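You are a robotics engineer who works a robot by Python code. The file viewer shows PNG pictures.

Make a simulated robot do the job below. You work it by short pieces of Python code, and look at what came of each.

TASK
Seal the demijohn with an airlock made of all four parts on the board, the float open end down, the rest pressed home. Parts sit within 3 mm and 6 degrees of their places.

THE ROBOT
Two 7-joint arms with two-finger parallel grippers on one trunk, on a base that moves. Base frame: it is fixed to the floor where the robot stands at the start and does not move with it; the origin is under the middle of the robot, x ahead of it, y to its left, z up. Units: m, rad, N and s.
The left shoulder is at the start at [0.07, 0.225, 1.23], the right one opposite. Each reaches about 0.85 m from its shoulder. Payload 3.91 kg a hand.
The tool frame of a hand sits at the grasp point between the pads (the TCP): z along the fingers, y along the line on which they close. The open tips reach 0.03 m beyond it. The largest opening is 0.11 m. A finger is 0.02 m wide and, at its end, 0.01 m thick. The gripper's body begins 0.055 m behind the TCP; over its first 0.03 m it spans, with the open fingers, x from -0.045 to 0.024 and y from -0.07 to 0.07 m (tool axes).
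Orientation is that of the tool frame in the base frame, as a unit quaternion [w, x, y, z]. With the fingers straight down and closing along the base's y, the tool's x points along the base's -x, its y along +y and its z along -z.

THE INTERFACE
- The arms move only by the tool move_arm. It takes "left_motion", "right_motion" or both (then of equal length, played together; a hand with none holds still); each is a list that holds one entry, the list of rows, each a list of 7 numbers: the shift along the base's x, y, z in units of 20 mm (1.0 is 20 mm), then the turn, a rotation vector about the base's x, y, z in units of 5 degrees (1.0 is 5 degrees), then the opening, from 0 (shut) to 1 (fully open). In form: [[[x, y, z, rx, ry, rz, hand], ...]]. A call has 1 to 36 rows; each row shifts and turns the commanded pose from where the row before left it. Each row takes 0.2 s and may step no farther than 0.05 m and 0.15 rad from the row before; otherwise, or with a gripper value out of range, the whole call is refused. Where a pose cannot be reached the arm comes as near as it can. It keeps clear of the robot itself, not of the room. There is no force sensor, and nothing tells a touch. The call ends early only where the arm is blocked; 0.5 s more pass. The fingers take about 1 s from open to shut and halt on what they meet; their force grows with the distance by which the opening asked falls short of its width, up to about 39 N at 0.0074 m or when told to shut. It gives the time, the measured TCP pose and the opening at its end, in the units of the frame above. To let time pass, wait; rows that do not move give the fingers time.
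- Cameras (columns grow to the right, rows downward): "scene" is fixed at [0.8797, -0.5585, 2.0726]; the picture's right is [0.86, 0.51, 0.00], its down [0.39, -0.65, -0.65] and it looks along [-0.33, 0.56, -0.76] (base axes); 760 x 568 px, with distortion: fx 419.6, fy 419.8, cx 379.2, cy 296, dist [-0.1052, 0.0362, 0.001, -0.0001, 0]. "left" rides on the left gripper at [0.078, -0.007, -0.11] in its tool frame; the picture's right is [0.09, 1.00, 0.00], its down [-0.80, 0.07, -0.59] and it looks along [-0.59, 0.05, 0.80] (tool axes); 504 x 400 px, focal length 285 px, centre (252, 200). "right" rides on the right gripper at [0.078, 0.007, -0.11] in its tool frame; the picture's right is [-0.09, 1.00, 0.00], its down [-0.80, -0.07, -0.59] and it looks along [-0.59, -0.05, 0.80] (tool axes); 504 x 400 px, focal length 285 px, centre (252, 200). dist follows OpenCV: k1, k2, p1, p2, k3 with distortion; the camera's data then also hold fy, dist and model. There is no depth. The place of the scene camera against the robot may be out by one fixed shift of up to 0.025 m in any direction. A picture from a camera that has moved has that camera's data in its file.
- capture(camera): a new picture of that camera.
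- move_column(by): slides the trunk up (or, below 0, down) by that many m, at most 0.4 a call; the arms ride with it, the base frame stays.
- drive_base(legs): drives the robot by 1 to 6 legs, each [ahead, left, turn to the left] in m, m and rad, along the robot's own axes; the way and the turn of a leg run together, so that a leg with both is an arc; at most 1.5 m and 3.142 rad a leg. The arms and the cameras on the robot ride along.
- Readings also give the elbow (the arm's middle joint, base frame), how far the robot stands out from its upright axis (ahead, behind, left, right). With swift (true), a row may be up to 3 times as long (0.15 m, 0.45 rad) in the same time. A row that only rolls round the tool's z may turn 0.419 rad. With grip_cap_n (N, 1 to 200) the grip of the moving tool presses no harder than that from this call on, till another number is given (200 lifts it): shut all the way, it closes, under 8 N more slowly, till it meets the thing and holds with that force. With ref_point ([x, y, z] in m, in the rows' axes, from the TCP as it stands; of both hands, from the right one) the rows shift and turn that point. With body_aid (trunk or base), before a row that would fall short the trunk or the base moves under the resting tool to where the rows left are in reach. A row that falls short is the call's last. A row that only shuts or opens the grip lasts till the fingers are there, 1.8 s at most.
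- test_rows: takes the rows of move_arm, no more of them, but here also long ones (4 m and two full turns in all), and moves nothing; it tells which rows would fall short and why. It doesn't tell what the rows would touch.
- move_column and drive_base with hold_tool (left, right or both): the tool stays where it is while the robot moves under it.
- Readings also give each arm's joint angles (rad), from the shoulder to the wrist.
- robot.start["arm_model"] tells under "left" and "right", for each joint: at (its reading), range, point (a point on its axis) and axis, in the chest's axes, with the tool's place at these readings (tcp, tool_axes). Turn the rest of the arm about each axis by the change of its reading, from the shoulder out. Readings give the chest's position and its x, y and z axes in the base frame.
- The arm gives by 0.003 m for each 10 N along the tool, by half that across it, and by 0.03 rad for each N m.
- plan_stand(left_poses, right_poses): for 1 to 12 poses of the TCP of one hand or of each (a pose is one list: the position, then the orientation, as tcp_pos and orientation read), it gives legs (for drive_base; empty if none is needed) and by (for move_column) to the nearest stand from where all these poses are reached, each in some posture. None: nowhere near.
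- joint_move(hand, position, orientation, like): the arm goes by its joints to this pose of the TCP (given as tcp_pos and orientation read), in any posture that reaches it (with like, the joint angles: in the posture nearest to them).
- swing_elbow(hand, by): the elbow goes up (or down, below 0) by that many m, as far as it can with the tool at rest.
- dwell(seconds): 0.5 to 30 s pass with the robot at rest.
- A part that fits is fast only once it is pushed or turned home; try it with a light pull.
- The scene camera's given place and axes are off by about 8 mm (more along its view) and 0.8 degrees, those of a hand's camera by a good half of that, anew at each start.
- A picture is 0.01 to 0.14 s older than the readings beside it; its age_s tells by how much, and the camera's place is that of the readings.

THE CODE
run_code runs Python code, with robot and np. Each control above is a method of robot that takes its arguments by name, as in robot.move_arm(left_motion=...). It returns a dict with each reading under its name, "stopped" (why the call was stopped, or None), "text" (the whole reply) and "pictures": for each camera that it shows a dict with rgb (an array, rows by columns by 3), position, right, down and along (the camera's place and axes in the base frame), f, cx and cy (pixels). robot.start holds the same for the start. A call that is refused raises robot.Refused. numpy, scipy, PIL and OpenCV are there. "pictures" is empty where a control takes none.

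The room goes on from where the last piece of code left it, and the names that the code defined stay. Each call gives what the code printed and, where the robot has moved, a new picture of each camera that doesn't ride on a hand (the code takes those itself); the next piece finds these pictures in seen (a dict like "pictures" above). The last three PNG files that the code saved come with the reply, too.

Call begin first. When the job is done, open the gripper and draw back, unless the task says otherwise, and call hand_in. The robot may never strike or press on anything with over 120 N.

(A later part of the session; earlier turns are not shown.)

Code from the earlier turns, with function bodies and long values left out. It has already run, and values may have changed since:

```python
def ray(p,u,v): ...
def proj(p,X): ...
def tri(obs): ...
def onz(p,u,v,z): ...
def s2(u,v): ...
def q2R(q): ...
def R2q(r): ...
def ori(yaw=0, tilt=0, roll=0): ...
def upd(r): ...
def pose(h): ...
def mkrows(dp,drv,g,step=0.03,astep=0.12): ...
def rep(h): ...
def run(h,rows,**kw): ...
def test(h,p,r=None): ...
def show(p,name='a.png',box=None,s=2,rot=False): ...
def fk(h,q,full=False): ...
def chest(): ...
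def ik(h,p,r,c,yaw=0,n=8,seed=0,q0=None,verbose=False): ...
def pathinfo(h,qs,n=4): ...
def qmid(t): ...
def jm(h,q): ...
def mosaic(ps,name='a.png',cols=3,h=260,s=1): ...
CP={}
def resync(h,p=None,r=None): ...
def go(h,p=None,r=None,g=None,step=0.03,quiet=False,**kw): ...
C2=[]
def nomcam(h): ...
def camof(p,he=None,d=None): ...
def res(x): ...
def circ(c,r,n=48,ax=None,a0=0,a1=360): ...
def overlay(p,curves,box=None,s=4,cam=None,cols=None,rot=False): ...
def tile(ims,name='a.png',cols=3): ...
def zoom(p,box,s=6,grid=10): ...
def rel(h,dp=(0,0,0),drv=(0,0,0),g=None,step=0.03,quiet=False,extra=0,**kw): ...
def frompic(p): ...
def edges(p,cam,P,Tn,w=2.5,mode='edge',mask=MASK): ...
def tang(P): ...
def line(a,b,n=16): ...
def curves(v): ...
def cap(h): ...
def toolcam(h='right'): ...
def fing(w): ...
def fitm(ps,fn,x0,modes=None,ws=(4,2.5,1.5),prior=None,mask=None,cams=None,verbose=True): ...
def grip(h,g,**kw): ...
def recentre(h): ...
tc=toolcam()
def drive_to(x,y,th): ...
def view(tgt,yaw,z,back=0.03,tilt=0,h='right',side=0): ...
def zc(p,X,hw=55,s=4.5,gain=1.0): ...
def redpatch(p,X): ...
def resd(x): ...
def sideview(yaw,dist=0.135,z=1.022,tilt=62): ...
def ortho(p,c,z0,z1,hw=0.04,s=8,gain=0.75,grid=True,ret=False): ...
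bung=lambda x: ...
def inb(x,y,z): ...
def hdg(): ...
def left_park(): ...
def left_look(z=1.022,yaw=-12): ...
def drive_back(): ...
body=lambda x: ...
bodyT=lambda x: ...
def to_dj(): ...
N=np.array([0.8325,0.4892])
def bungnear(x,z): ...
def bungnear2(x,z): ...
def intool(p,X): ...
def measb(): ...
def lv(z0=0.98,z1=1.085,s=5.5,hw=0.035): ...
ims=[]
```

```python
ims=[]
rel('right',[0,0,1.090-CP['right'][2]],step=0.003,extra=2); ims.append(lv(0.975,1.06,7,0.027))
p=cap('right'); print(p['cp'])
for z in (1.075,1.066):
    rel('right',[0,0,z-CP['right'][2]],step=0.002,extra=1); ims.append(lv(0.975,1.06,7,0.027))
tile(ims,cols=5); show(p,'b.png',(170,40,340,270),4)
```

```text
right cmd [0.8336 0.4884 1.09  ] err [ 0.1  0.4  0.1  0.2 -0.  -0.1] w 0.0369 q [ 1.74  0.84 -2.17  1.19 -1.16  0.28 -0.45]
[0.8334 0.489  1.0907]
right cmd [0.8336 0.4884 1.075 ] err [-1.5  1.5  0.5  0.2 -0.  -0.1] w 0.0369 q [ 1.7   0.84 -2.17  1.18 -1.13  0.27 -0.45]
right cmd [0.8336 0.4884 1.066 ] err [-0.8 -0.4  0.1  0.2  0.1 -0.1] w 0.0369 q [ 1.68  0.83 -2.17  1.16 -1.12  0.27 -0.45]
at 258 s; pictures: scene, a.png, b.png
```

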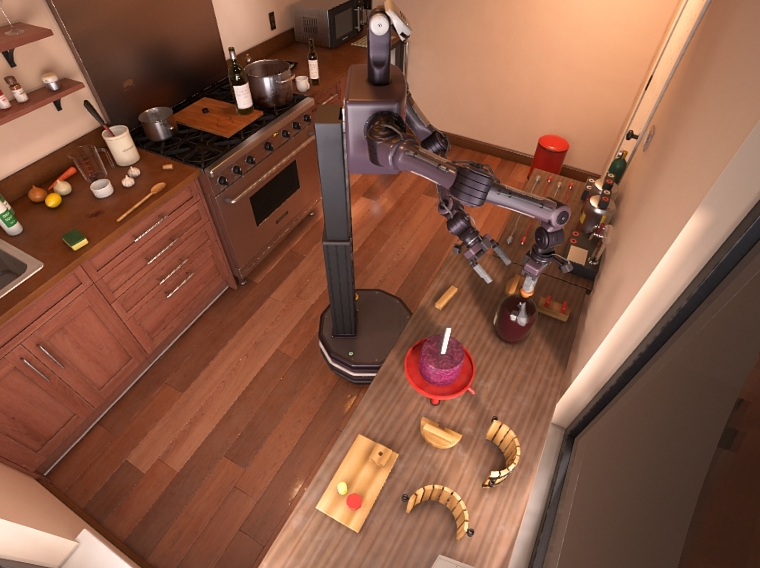

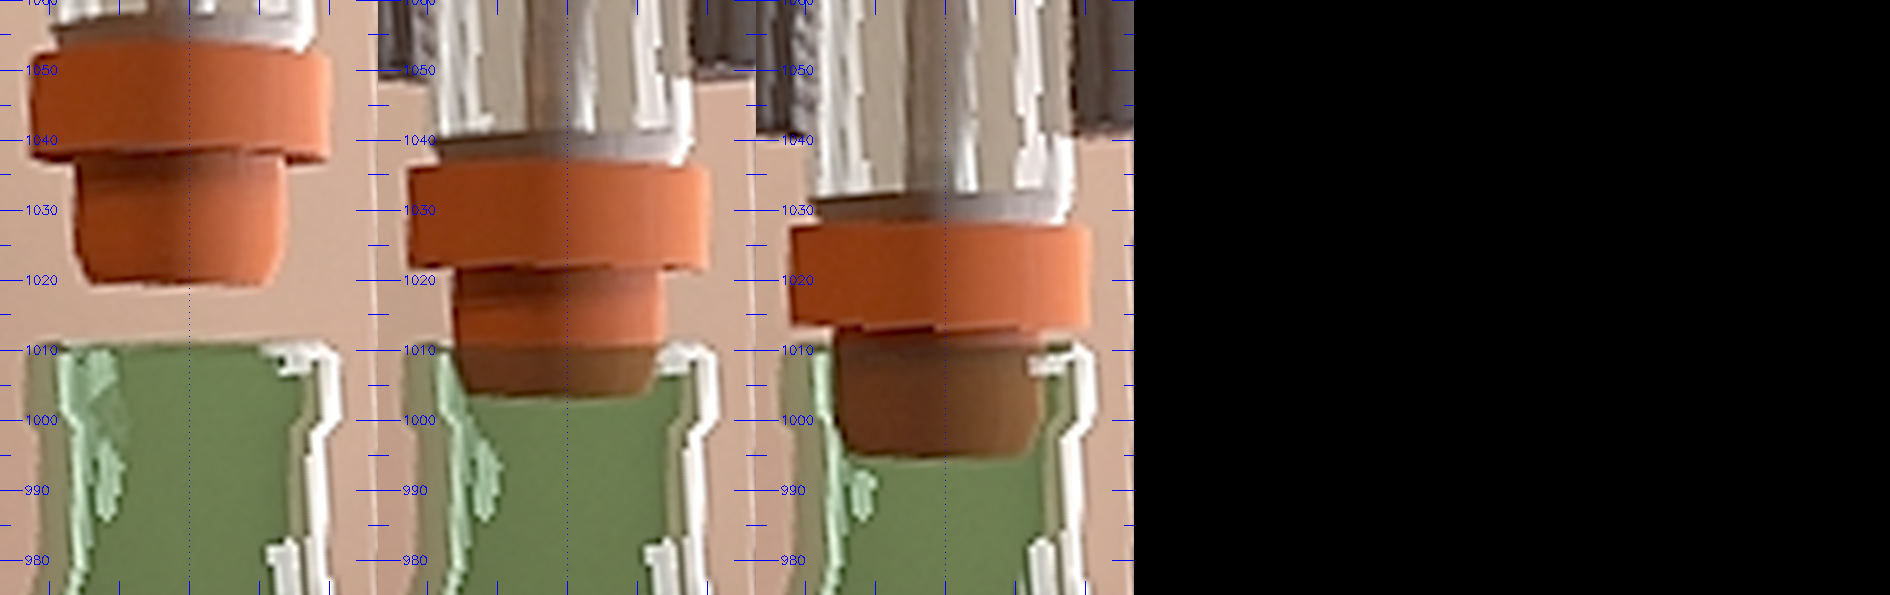

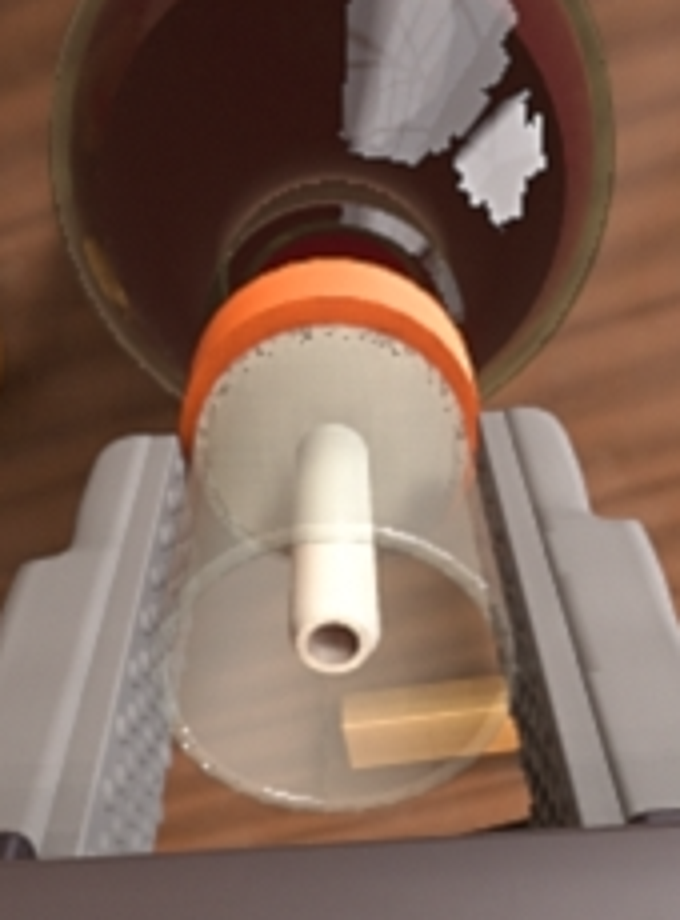

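```python
ims=[]
for z in (1.061,1.056,1.0625,1.064,1.065):
    rel('right',[0,0,z-CP['right'][2]],step=0.001,extra=3); ims.append(lv(0.975,1.05,7,0.027))
tile(ims,cols=5)
```

```text
right cmd [0.8336 0.4884 1.061 ] err [-0.8  1.4  1.3  0.1 -0.  -0. ] w 0.0369 q [ 1.67  0.82 -2.17  1.15 -1.11  0.27 -0.44]
right cmd [0.8336 0.4884 1.056 ] err [-0.8  1.4  6.2  0.1 -0.  -0. ] w 0.0369 q [ 1.67  0.82 -2.17  1.14 -1.11  0.27 -0.45]
right cmd [0.8336 0.4884 1.0625] err [-1.2 -0.1  0.5  0.2  0.1  0.1] w 0.0369 q [ 1.68  0.83 -2.16  1.16 -1.11  0.26 -0.45]
right cmd [0.8336 0.4884 1.064 ] err [-1.7  0.7  0.6  0.2  0.1  0.1] w 0.0369 q [ 1.68  0.83 -2.16  1.15 -1.12  0.27 -0.45]
right cmd [0.8336 0.4884 1.065 ] err [-0.2  1.1  1.   0.2 -0.   0.1] w 0.0369 q [ 1.68  0.83 -2.16  1.16 -1.12  0.26 -0.45]
at 266 s; pictures: scene, a.png
```

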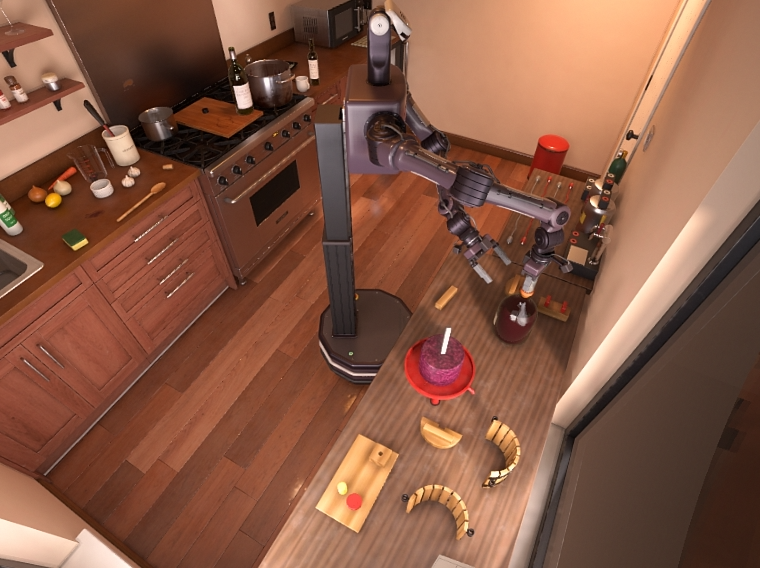

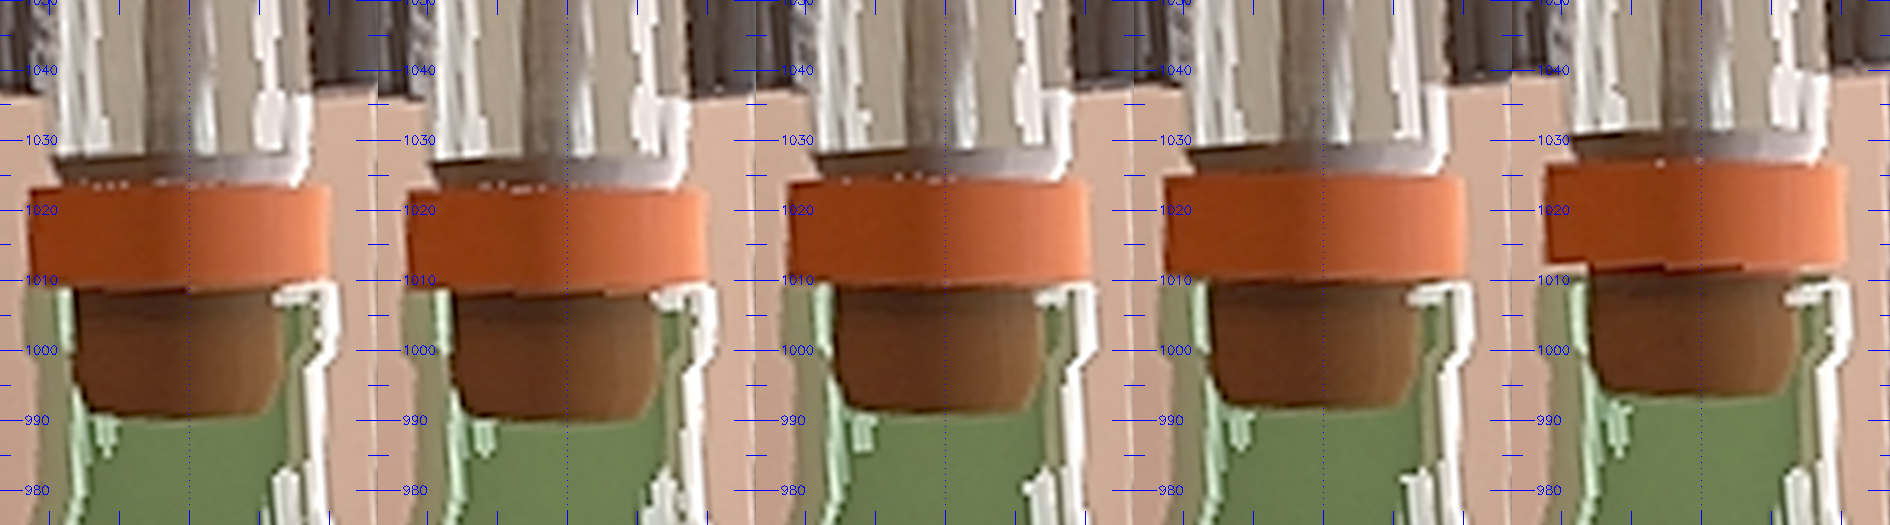

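```python
ims=[]
rel('right',[0,0,1.055-CP['right'][2]],step=0.001,extra=3)
rel('right',[0,0,1.0615-CP['right'][2]],step=0.001,extra=1)
grip('right',0.6); ims.append(lv(0.975,1.05,7,0.027))
rel('right',[0,0,1.037-CP['right'][2]],step=0.005,extra=1)
p,x,zz=measb(); ims.append(lv(0.975,1.05,7,0.04))
tile(ims,cols=5); tile([overlay(p,bungnear2(x,zz),(170,90,340,270),4,cam=tc)],'b.png',1)
```

```text
right cmd [0.8336 0.4884 1.055 ] err [-1.1  1.8  7.   0.1 -0.  -0.1] w 0.0369 q [ 1.66  0.82 -2.16  1.13 -1.11  0.27 -0.45]
right cmd [0.8336 0.4884 1.0615] err [-1.   1.5  0.6  0.3  0.2 -0.1] w 0.0369 q [ 1.67  0.83 -2.16  1.15 -1.11  0.27 -0.45]
width 0.0661 
right cmd [0.8336 0.4884 1.037 ] err [ 0.5  1.5 -0.1  0.1 -0.  -0. ] w 0.0661 q [ 1.61  0.8  -2.16  1.11 -1.07  0.26 -0.45]
fit [0.0001 0.0007] n 55 med 0.18
guess [-0.0014  0.0007  0.0181]
at 273 s; pictures: scene, b.png
```

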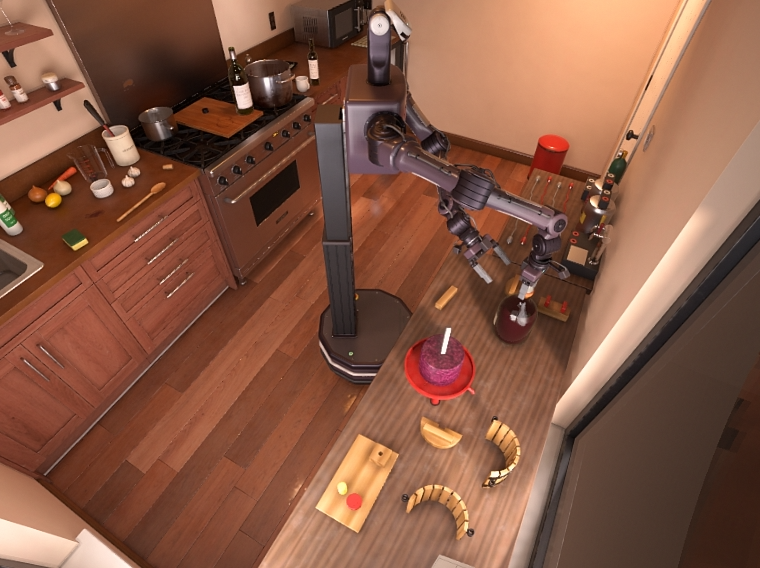

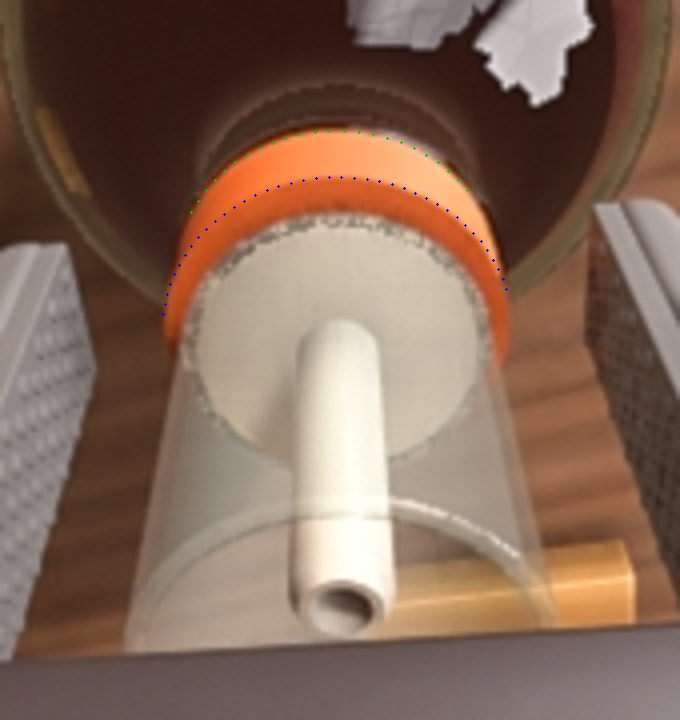

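```python
ims=[]
rel('right',[-0.0001,-0.0007,0])
grip('right',0.0,grip_cap_n=12); grip('right',0.0,grip_cap_n=200); ims.append(lv(0.975,1.05,6,0.027))
for z in (1.039,1.031,1.037,1.0385,1.040):
    rel('right',[0,0,z-CP['right'][2]],step=0.001,extra=3); ims.append(lv(0.975,1.05,6,0.027))
tile(ims,cols=3)
```

```text
right cmd [0.8335 0.4877 1.037 ] err [ 0.4  2.2 -0.1  0.1 -0.1  0.1] w 0.0661 q [ 1.61  0.8  -2.16  1.11 -1.07  0.26 -0.45]
width 0.0406 
width 0.04 
right cmd [0.8335 0.4877 1.039 ] err [-0.4  1.6 -0.8  0.3  0.3  0.1] w 0.04 q [ 1.61  0.81 -2.15  1.11 -1.07  0.26 -0.46]
right cmd [0.8335 0.4877 1.031 ] err [-0.9  0.5  5.8  0.1  0.1  0.1] w 0.04 q [ 1.6   0.79 -2.15  1.09 -1.07  0.27 -0.46]
right cmd [0.8335 0.4877 1.037 ] err [-0.8  0.5 -0.2  0.1  0.2  0.1] w 0.04 q [ 1.61  0.8  -2.15  1.11 -1.07  0.26 -0.46]
right cmd [0.8335 0.4877 1.0385] err [-0.8  0.5 -1.7  0.   0.2  0.1] w 0.04 q [ 1.61  0.8  -2.15  1.11 -1.07  0.26 -0.46]
right cmd [0.8335 0.4877 1.04  ] err [-0.8  0.5 -3.1  0.   0.2  0.1] w 0.04 q [ 1.61  0.81 -2.15  1.12 -1.07  0.26 -0.45]
at 285 s; pictures: scene, a.png
```

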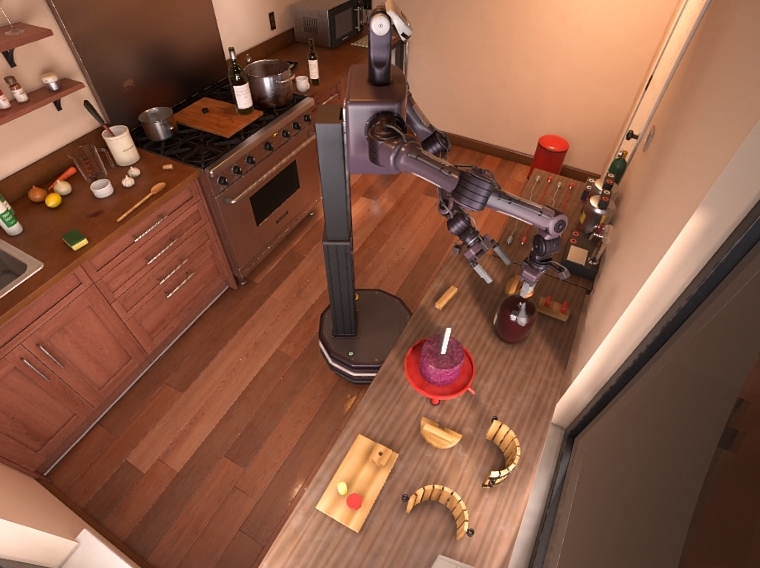

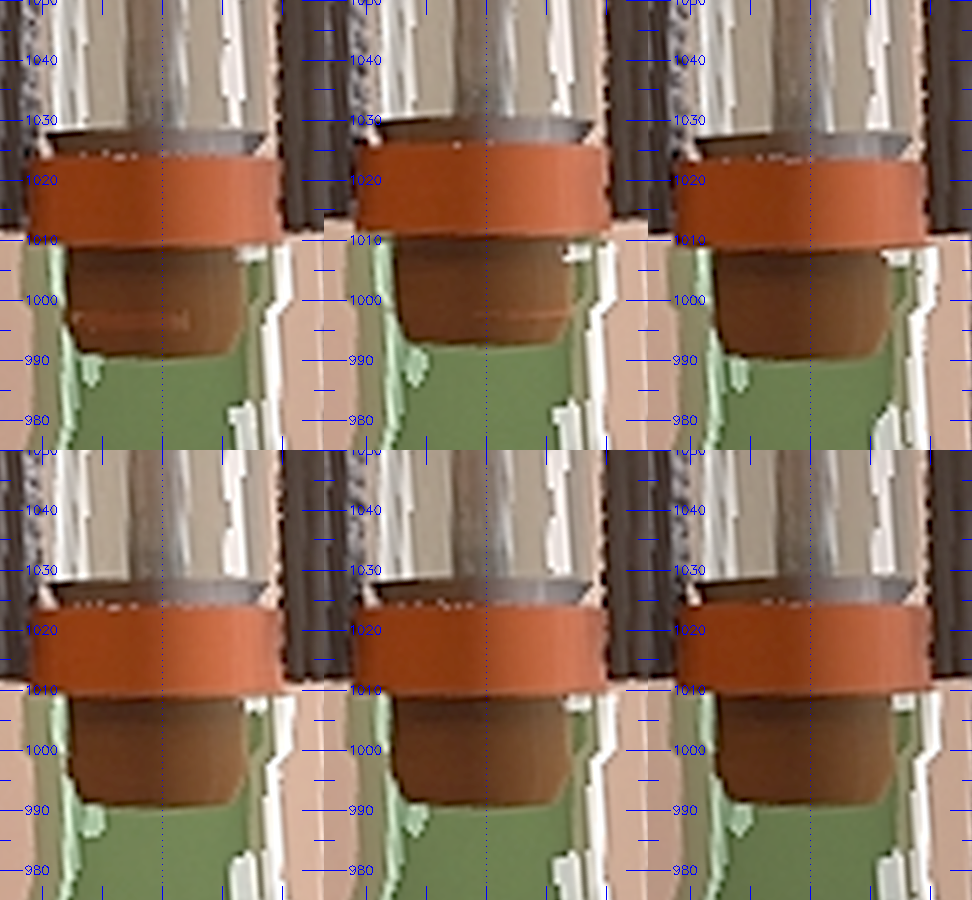

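```python
ims=[]
rel('right',[0,0,1.0367-CP['right'][2]],step=0.001,extra=1)
grip('right',0.6)
rel('right',[0,0,1.062-CP['right'][2]],step=0.005,extra=1)
for i in range(3):
    p,x,zz=measb()
    if abs(x[1])<0.0003: break
    d=p['cr'].apply([0,x[1],0]); d[2]=0; rel('right',d*0.8)
ims.append(lv(0.975,1.05,6,0.027))
grip('right',0.0,grip_cap_n=10); grip('right',0.0,grip_cap_n=200); ims.append(lv(0.975,1.05,6,0.027))
for z in (1.063,1.064,1.065,1.062):
    rel('right',[0,0,z-CP['right'][2]],step=0.001,extra=3); ims.append(lv(0.975,1.05,6,0.027))
tile(ims,cols=3)
```

```text
right cmd [0.8335 0.4877 1.0367] err [-0.8  0.4  0.2  0.   0.2  0.1] w 0.04 q [ 1.6   0.8  -2.15  1.11 -1.07  0.26 -0.46]
width 0.0663 
right cmd [0.8335 0.4877 1.062 ] err [-0.5  1.5 -0.1  0.   0.3  0.1] w 0.0663 q [ 1.66  0.83 -2.14  1.14 -1.13  0.26 -0.46]
fit [-0.0002 -0.0001] n 54 med 0.24
guess [-0.0005  0.0002  0.043 ]
width 0.0377 
width 0.0369 
right cmd [0.8335 0.4877 1.063 ] err [-1.  -0.1  0.   0.1  0.1  0.1] w 0.0369 q [ 1.66  0.84 -2.14  1.16 -1.13  0.25 -0.46]
right cmd [0.8335 0.4877 1.064 ] err [-0.9  1.5 -0.8  0.2  0.1  0.1] w 0.0369 q [ 1.67  0.83 -2.16  1.16 -1.11  0.26 -0.45]
right cmd [0.8335 0.4877 1.065 ] err [-1.   1.7 -1.6  0.1 -0.   0.1] w 0.0369 q [ 1.67  0.83 -2.16  1.16 -1.11  0.26 -0.45]
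right cmd [0.8335 0.4877 1.062 ] err [-0.2  0.2  0.2  0.2  0.1  0.1] w 0.0369 q [ 1.67  0.83 -2.16  1.16 -1.1   0.26 -0.45]
at 296 s; pictures: scene, a.png
```

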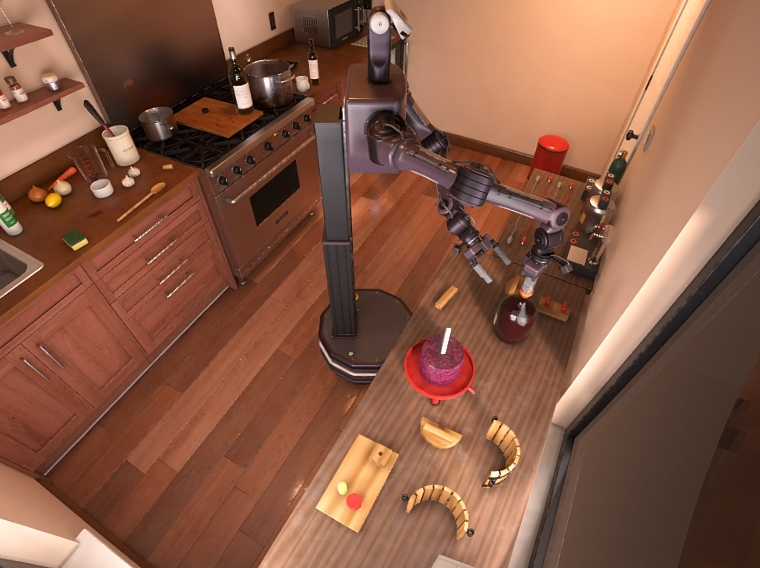

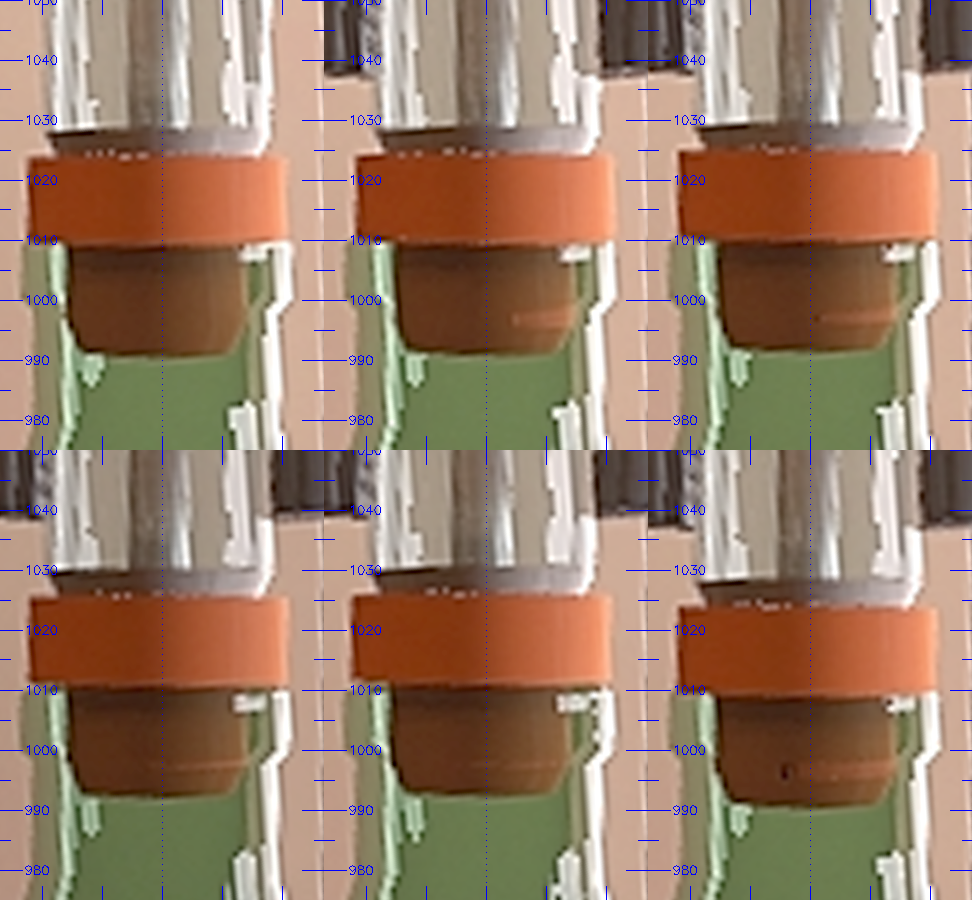

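```python
def centre_y():
    for i in range(4):
        p,x,zz=measb()
        if abs(x[1])<0.0003: break
        d=p['cr'].apply([0,x[1],0]); d[2]=0; rel('right',d*0.8,quiet=True)
def softpull(z,width,f=2,up=0.003):
    rel('right',[0,0,z-CP['right'][2]],step=0.005,extra=1); centre_y()
    grip('right',(width+0.006)/0.11,grip_cap_n=200)
    o=[lv(0.975,1.05,6,0.027)]
    grip('right',0.0,grip_cap_n=f); rel('right',extra=4,quiet=True); o.append(lv(0.975,1.05,6,0.027))
    rel('right',[0,0,up],step=0.001,extra=2); o.append(lv(0.975,1.05,6,0.027))
    return o
rel('right',[0,0,1.056-CP['right'][2]],step=0.001,extra=3)
rel('right',[0,0,1.0615-CP['right'][2]],step=0.001,extra=1)
grip('right',0.55)
ims=softpull(1.0375,0.043)
tile(ims,cols=3)
```

```text
right cmd [0.8335 0.4877 1.056 ] err [ 0.1  0.3  5.9  0.1  0.1 -0.1] w 0.0369 q [ 1.66  0.81 -2.16  1.13 -1.11  0.28 -0.46]
right cmd [0.8335 0.4877 1.0615] err [-0.1  0.2  0.5  0.2  0.1  0.1] w 0.0369 q [ 1.66  0.83 -2.16  1.15 -1.1   0.26 -0.45]
width 0.0601 
right cmd [0.8335 0.4877 1.0375] err [-0.2  0.7  1.9  0.1  0.1  0.1] w 0.0601 q [ 1.6   0.8  -2.16  1.11 -1.06  0.26 -0.45]
fit [-0.0011 -0.0007] n 57 med 0.27
guess [-0.0009 -0.001   0.0197]
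fit [-0.0009  0.0007] n 55 med 0.22
guess [-0.0012  0.0005  0.0193]
fit [-0.0008  0.0001] n 56 med 0.22
guess [-0.0005 -0.0002  0.0196]
width 0.0489 
width 0.0409 
right cmd [0.8335 0.4877 1.0405] err [-1.2  1.5 -1.   0.  -0.  -0.1] w 0.0413 q [ 1.61  0.81 -2.16  1.12 -1.06  0.26 -0.45]
at 309 s; pictures: scene, a.png
```

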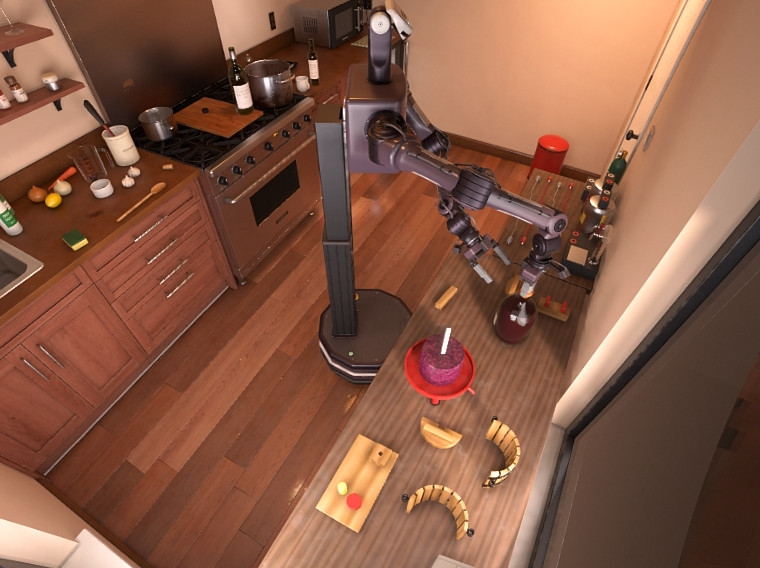

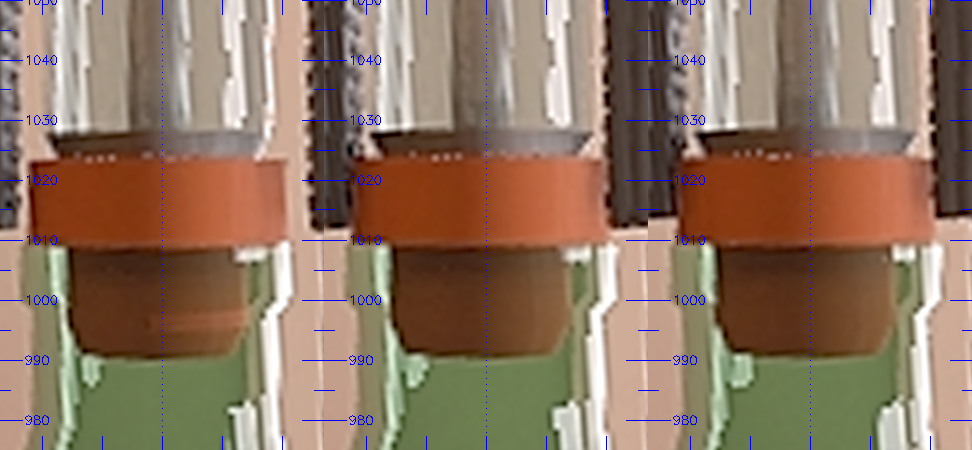

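```python
ims=[]
rel('right',[0,0,-0.001],extra=1)
grip('right',0.0,grip_cap_n=7); rel('right',extra=3); ims.append(lv(0.975,1.05,6,0.027))
for dz in (0.0015,0.0015):
    rel('right',[0,0,dz],step=0.001,extra=3); ims.append(lv(0.975,1.05,6,0.027))
tile(ims,cols=3)
```

```text
right cmd [0.8335 0.4877 1.0395] err [-1.2  1.5  0.1  0.   0.1 -0.1] w 0.0412 q [ 1.61  0.8  -2.16  1.11 -1.07  0.26 -0.45]
width 0.0411 
right cmd [0.8335 0.4877 1.0395] err [-1.2  1.5  0.1 -0.1  0.1 -0.1] w 0.0411 q [ 1.61  0.8  -2.16  1.11 -1.07  0.26 -0.45]
right cmd [0.8335 0.4877 1.041 ] err [-1.1  1.5 -1.4 -0.1  0.2 -0.2] w 0.0411 q [ 1.61  0.8  -2.16  1.11 -1.07  0.26 -0.45]
right cmd [0.8335 0.4877 1.0425] err [-1.1  1.5 -2.8  0.   0.3 -0.2] w 0.0411 q [ 1.61  0.8  -2.15  1.11 -1.07  0.26 -0.45]
at 313 s; pictures: scene, a.png
```

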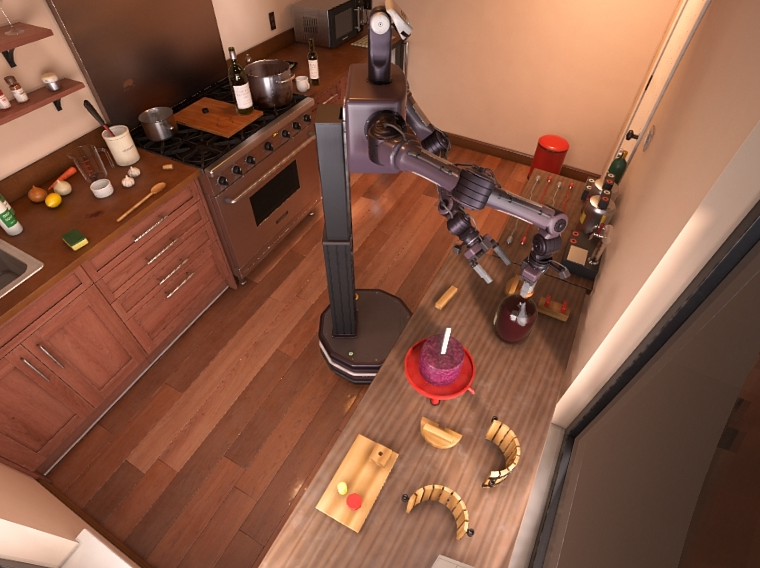

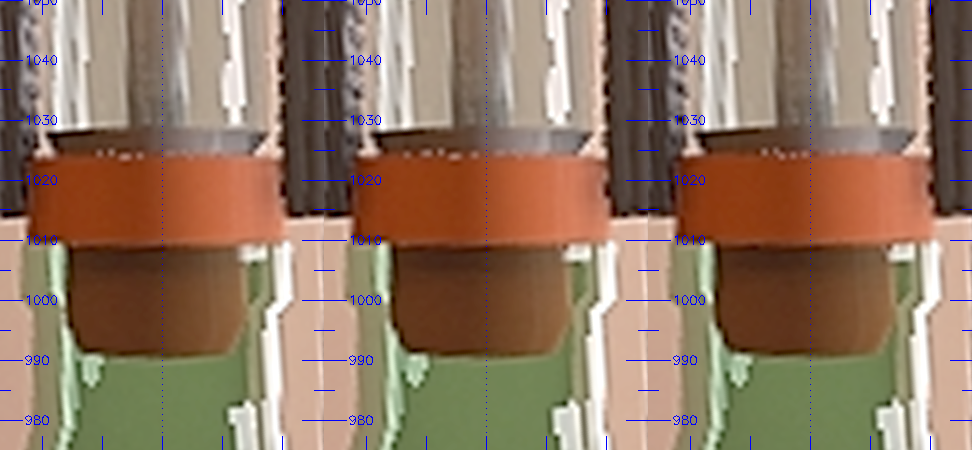

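```python
rel('right',[0,0,1.0365-CP['right'][2]],step=0.001,extra=2)
rel('right',[0,0,1.0395-CP['right'][2]],step=0.001,extra=1)
grip('right',0.62,grip_cap_n=200)
a=lv(0.975,1.085,6,0.035)
go('right',[*N,1.15],step=0.015)
b=lv(0.975,1.085,6,0.035)
tile([a,b],'b.png',2)
def to_board():
    go('right',[*N,1.17],ori(60))
    left_park()
    go('right',inb(0.40,-0.30,1.19),ori(hdg()+30))
    drive_back()
to_board()
go('right',[0.60,-0.30,1.05],ori(30))
go('right',[0.61,-0.31,0.93],ori(0))
p=cap('right'); show(p)
```

```text
right cmd [0.8335 0.4877 1.0365] err [-1.1  1.5  3.2  0.   0.2 -0.2] w 0.0411 q [ 1.6   0.8  -2.15  1.1  -1.07  0.26 -0.45]
right cmd [0.8335 0.4877 1.0395] err [-1.1  1.4  0.2  0.   0.3 -0.2] w 0.0411 q [ 1.6   0.8  -2.15  1.1  -1.07  0.26 -0.45]
width 0.0678 
right cmd [0.8325 0.4892 1.15  ] err [ 0.4 -0.5  1.   0.   0.5 -0.1] w 0.0678 q [ 1.87  0.86 -2.16  1.23 -1.29  0.3  -0.47]
right cmd [0.8325 0.4892 1.17  ] err [-0.5  1.3  2.2 -0.   0.3  0.3] w 0.0678 q [ 1.85  0.89 -2.04  1.22 -1.39  0.25  1.38]
left cmd [0.6  0.62 1.1 ] err [ 1.5  3.7 -3.5  0.1 -0.2 -0.2] w 0.11 q [ 0.72  0.23 -1.28  1.76 -0.57 -0.91  1.19]
left cmd [0.54 0.72 1.2 ] err [ 0.6  2.  -1.1 -0.1 -0.2  0.1] w 0.11 q [ 1.29  0.33 -1.3   1.99 -1.48 -0.58  2.36]
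left cmd [0.4245 0.98   1.28  ] err [-0.3  0.7 -1.1 -0.2 -0.3  0.2] w 0.11 q [ 2.26  0.99 -2.02  2.2  -1.33  0.06  2.75]
right cmd [0.6428 0.5042 1.19  ] err [ 0.9  1.3  2.6 -0.1  0.1  0.1] w 0.0678 q [ 2.11  1.17 -2.11  2.1  -1.43  0.15  1.93]
base [0.1139, 0.0208, 0.003] None []
right tcp [ 0.5184 -0.2821  1.1921] yaw,tilt,roll [29.91 -0.11  0.03] w 0.0678 stopped None
left tcp [0.5779 0.2384 1.2794] yaw,tilt,roll [ 0.12 20.28 -0.02] w 0.11 stopped None
right cmd [ 0.6  -0.3   1.05] err [ 0.8  1.1 -2.7 -0.1  0.2  0. ] w 0.0678 q [ 1.69  0.92 -2.15  1.61 -1.08  0.05  1.73]
right cmd [ 0.61 -0.31  0.93] err [ 3.1  3.   0.3  0.2 -0.1  0.2] w 0.0678 q [ 1.35  0.77 -2.08  1.27 -0.88  0.03  2.12]
at 342 s; pictures: scene, b.png, a.png
```

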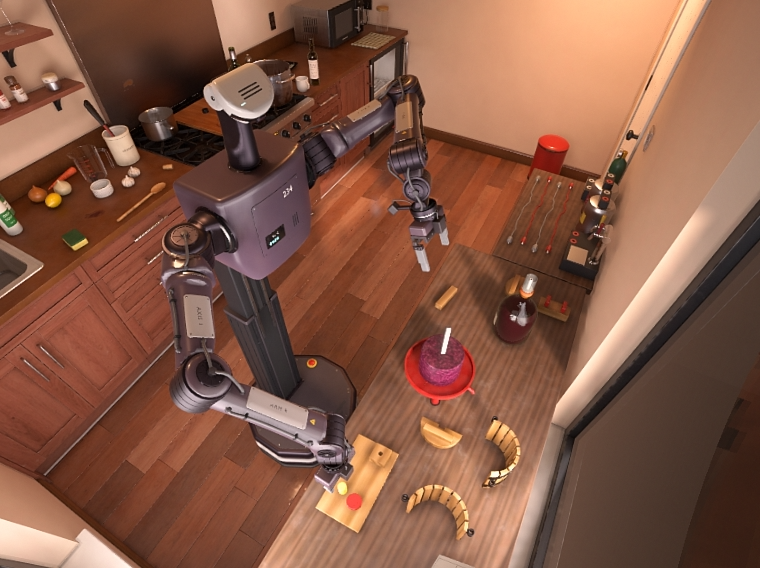

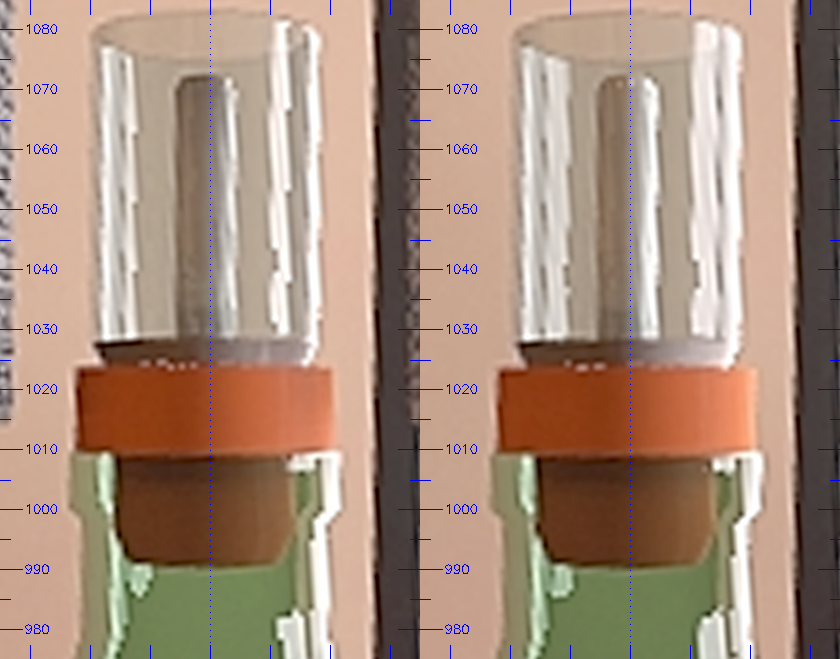

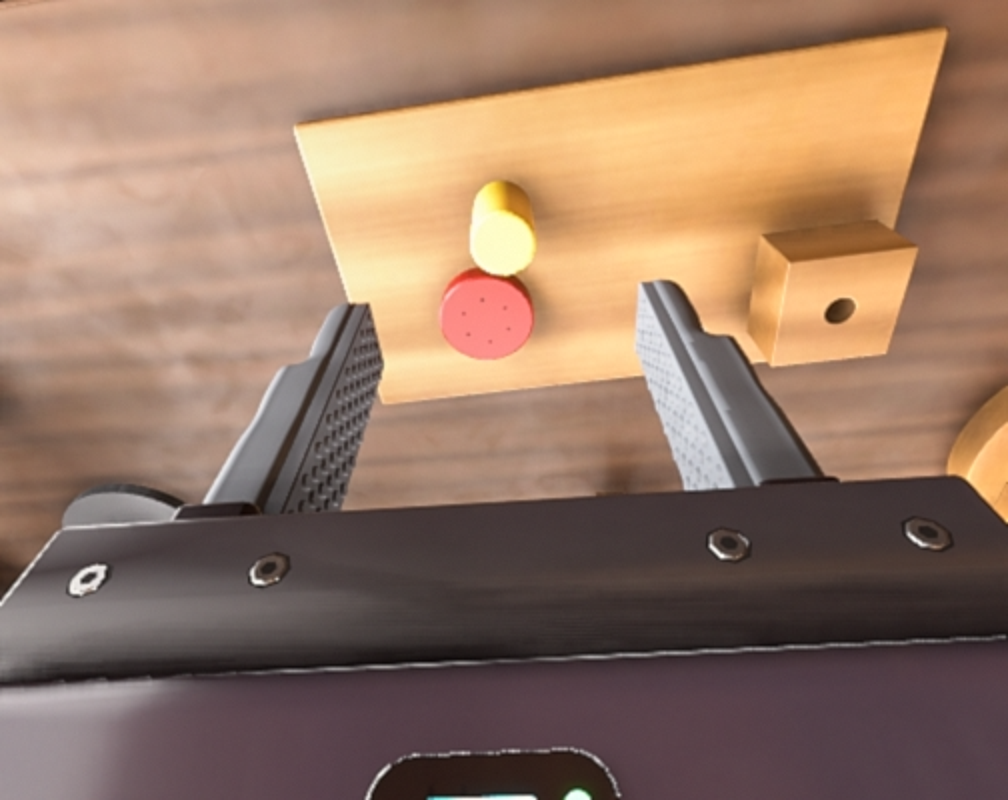

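```python
recentre('right')
FV=[p]
g=onz(camof(p),252,121,0.826); print(g)
for yaw in (90,170,0):
    if yaw==0: go('right',None,ori(90),quiet=True)
    go('right',[g[0],g[1],0.89],ori(yaw)); FV.append(cap('right'))
fl=lambda x:[circ(x[:3],x[3],48)]
xf=fitm(FV+[C2[8]],fl,[g[0],g[1],0.826,0.0125],ws=(4,3,2,1.5))
tile([overlay(p,fl(xf)+[circ([xf[0],xf[1],0.787],xf[3])],s=450) for p in FV+[C2[8]]],cols=3)
```

```text
offset [ 1.95  2.05 -1.2   0.08  0.05  0.12]
[ 0.6186 -0.3075  0.826 ]
right cmd [ 0.6186 -0.3075  0.89  ] err [-1.  -0.2  1.4  0.2 -0.   0. ] w 0.0678 q [ 1.31  0.67 -2.19  1.14 -0.77  0.1   0.58]
right cmd [ 0.6186 -0.3075  0.89  ] err [-0.9 -0.6  1.1  0.3  0.3 -0.2] w 0.0678 q [ 1.32  0.66 -2.2   1.14 -0.77  0.11 -0.8 ]
right cmd [ 0.6186 -0.3075  0.89  ] err [-1.4 -0.7  1.2 -0.2  0.2  0. ] w 0.0678 q [ 0.91  0.73 -1.39  1.03 -1.07 -0.27  1.76]
fit [ 0.6188 -0.3086  0.8268  0.0122] n 188 med 0.41
at 355 s; pictures: scene, a.png
```

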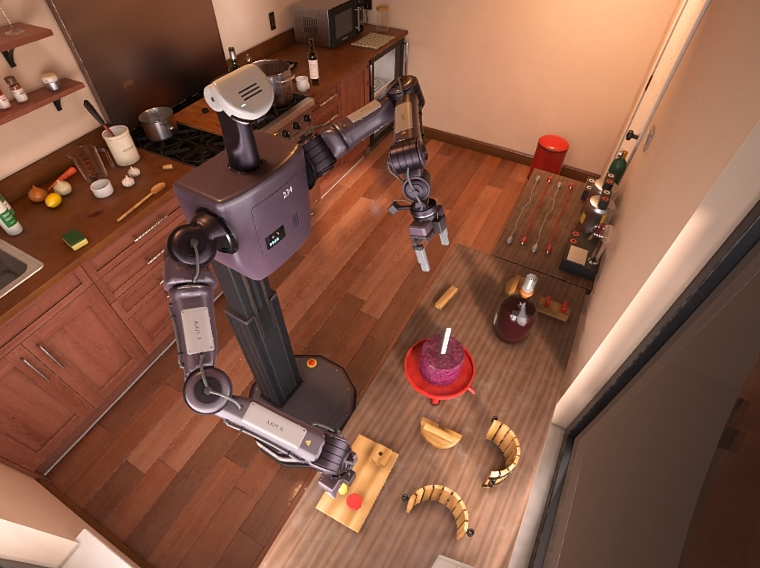

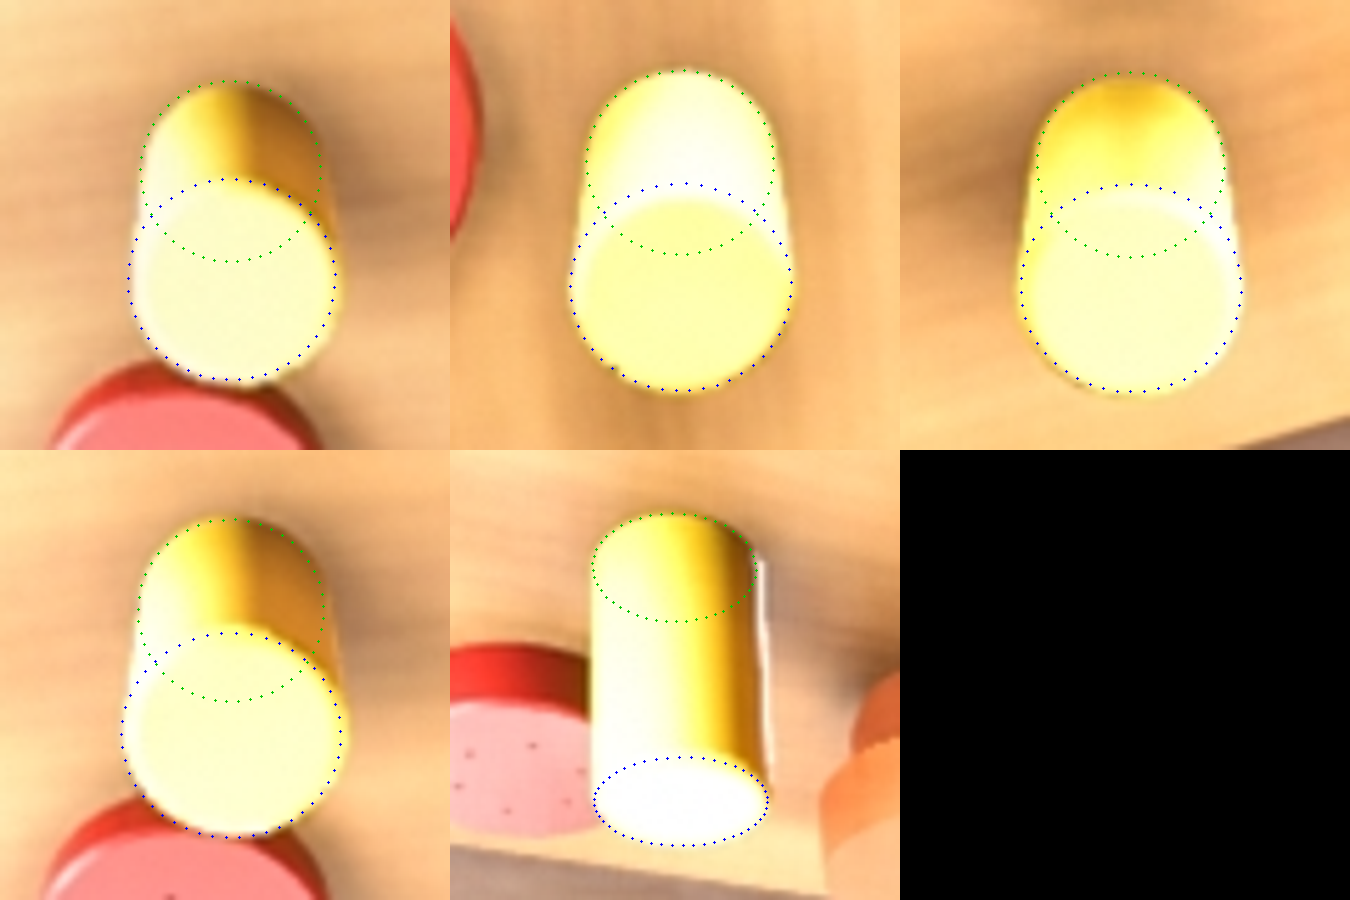

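```python
recentre('right')
go('right',[0.6188,-0.3084,0.849],g=0.42,step=0.01)
def measf():
    p=cap('right'); g=intool(p,[0.6188,-0.3084,0.8268])
    x=fitm([p],lambda x:[circ([x[0],x[1],g[2]],0.0122,48)],g[:2],cams=[tc],ws=(3,2,1.5)); print('guess',g); return p,x,g[2]
for i in range(3):
    p0,x,z=measf()
    if np.linalg.norm(x)<0.0007: break
    d=p0['cr'].apply([*x,0]); d[2]=0; rel('right',d*0.7)
grip('right',0.0,grip_cap_n=6); grip('right',0.0,grip_cap_n=15)
p1=cap('right')
rel('right',[0,0,0.02],step=0.005); rel('right',[0,0,0.07])
p2=cap('right')
cs=[circ([0,0,z],0.0122),circ([0,0,z+0.04],0.0122)]
tile([overlay(p,cs,(190,100,320,230),4,cam=tc) for p in (p0,p1,p2)])
```

```text
offset [-1.11 -0.25  1.17  0.01  0.1  -0.05]
right cmd [ 0.6188 -0.3084  0.849 ] err [ 0.2 -0.8 -0.8 -0.2  0.2  0.1] w 0.0456 q [ 0.87  0.62 -1.41  0.84 -0.98 -0.23  1.66]
fit [0.0007 0.0021] n 31 med 0.14
guess [0.     0.0017 0.0221]
right cmd [ 0.6183 -0.307   0.849 ] err [ 0.2 -1.2 -2.5 -0.1  0.2  0.1] w 0.0456 q [ 0.87  0.62 -1.41  0.84 -0.98 -0.23  1.67]
fit [ 0.001  -0.0006] n 30 med 0.23
guess [0.0004 0.0001 0.0215]
right cmd [ 0.6176 -0.3074  0.849 ] err [-0.1 -0.6 -0.9 -0.2  0.2  0.1] w 0.0456 q [ 0.86  0.62 -1.41  0.84 -0.98 -0.23  1.67]
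fit [ 0.0002 -0.0001] n 27 med 0.21
guess [-0.0012 -0.0003  0.0213]
width 0.0249 
width 0.0249 
right cmd [ 0.6176 -0.3074  0.869 ] err [ 0.2 -0.5 -0.2 -0.2  0.1  0.1] w 0.0249 q [ 0.88  0.68 -1.38  0.95 -1.03 -0.26  1.71]
right cmd [ 0.6176 -0.3074  0.939 ] err [-0.4 -0.8  1.5 -0.2  0.2 -0.1] w 0.0249 q [ 0.97  0.82 -1.36  1.21 -1.19 -0.28  1.86]
at 363 s; pictures: scene, a.png
```

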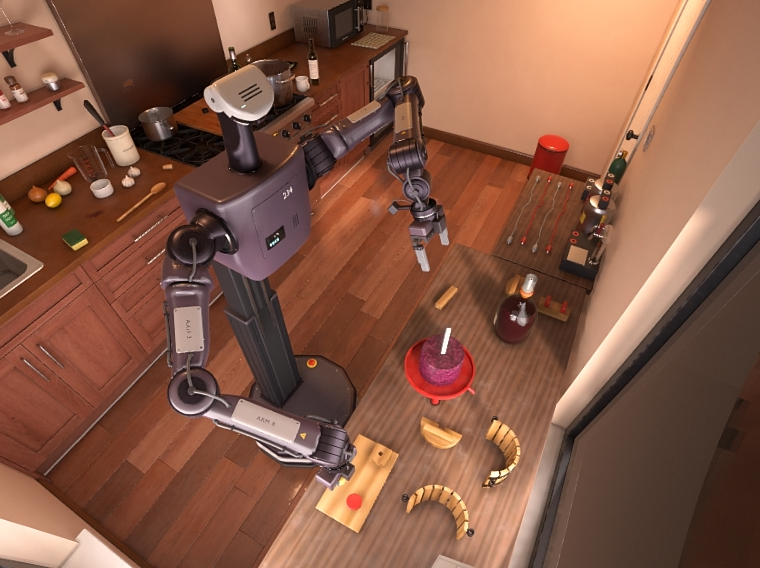

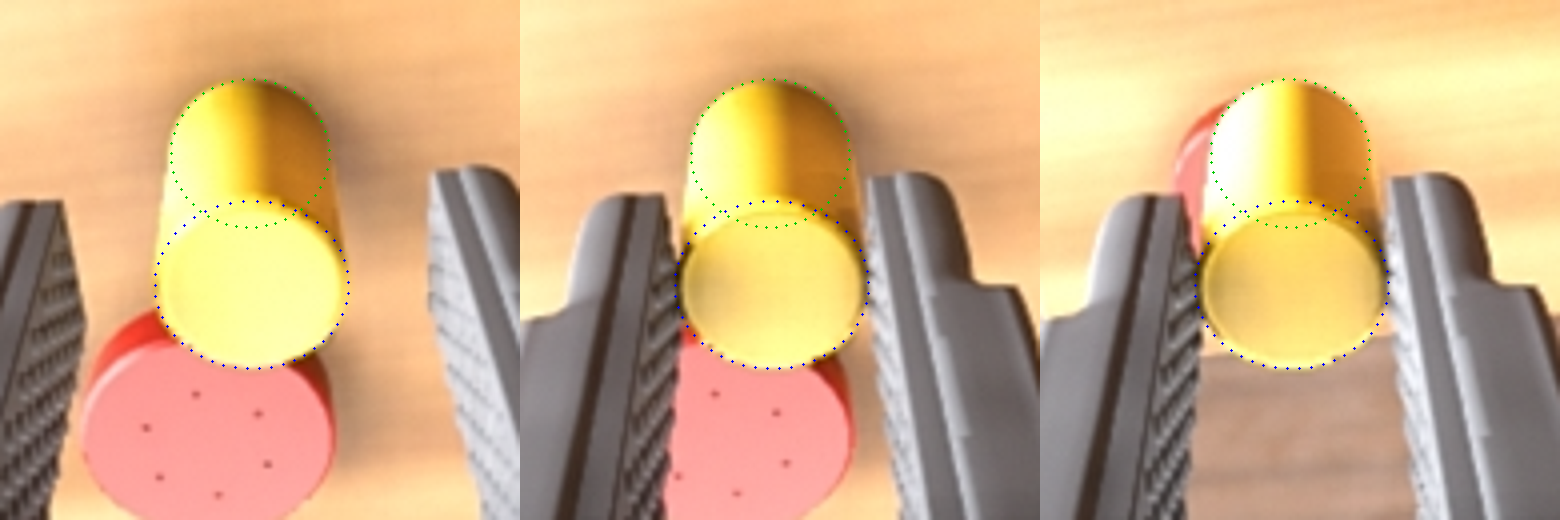

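```python
to_dj()
go('right',[0.76,0.49,1.18],ori(110))
go('right',[*N,1.165],ori(168))
left_look(1.06)
REF=cap('left'); pr_=cap('right')
tile([lv(1.01,1.14,7)],cols=1)
show(pr_,'b.png',(150,20,350,270),4)
```

```text
right cmd [ 0.58 -0.24  1.08] err [ 1.5 -0.4  0.4  0.  -0.3 -0.2] w 0.0249 q [ 1.46  0.94 -1.71  1.75 -1.35 -0.11  1.32]
right cmd [ 0.5148 -0.278   1.19  ] err [-0.9 -2.3 -0.1  0.2 -0.4 -0.2] w 0.0249 q [ 2.09  1.19 -2.1   2.12 -1.43  0.13  1.93]
base [0.1463, 0.5544, 0.543] None []
right tcp [0.6433 0.4992 1.1906] yaw,tilt,roll [61.08  0.31  0.08] w 0.0249 stopped None
left tcp [0.4298 0.9781 1.2798] yaw,tilt,roll [31.11 20.16 -0.12] w 0.11 stopped None
right cmd [0.76 0.49 1.18] err [-1.4  3.1 -0.2  0.2  0.   0.1] w 0.0249 q [ 2.04  1.02 -2.2   1.64 -1.34  0.22  0.76]
right cmd [0.8325 0.4892 1.165 ] err [-1.4  2.9 -1.3  0.3  0.2  0.1] w 0.0249 q [ 1.99  0.83 -2.33  1.28 -1.21  0.39 -0.4 ]
left cmd [0.54 0.72 1.2 ] err [-1.  -1.8  1.9 -0.   0.1  0. ] w 0.11 q [ 1.94  0.29 -1.91  2.08 -0.94 -0.26  2.62]
left cmd [0.6 0.6 1.1] err [-0.2 -1.4 -1.2 -0.1 -0.  -0.1] w 0.11 q [ 1.64 -0.09 -2.11  1.75 -0.52 -0.67  2.4 ]
left cmd [0.7005 0.5173 1.06  ] err [-1.9 -1.2  1.3 -0.2  0.2  0.2] w 0.11 q [ 1.22 -0.31 -2.1   1.19 -0.02 -0.78  1.84]
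at 382 s; pictures: scene, a.png, b.png
```

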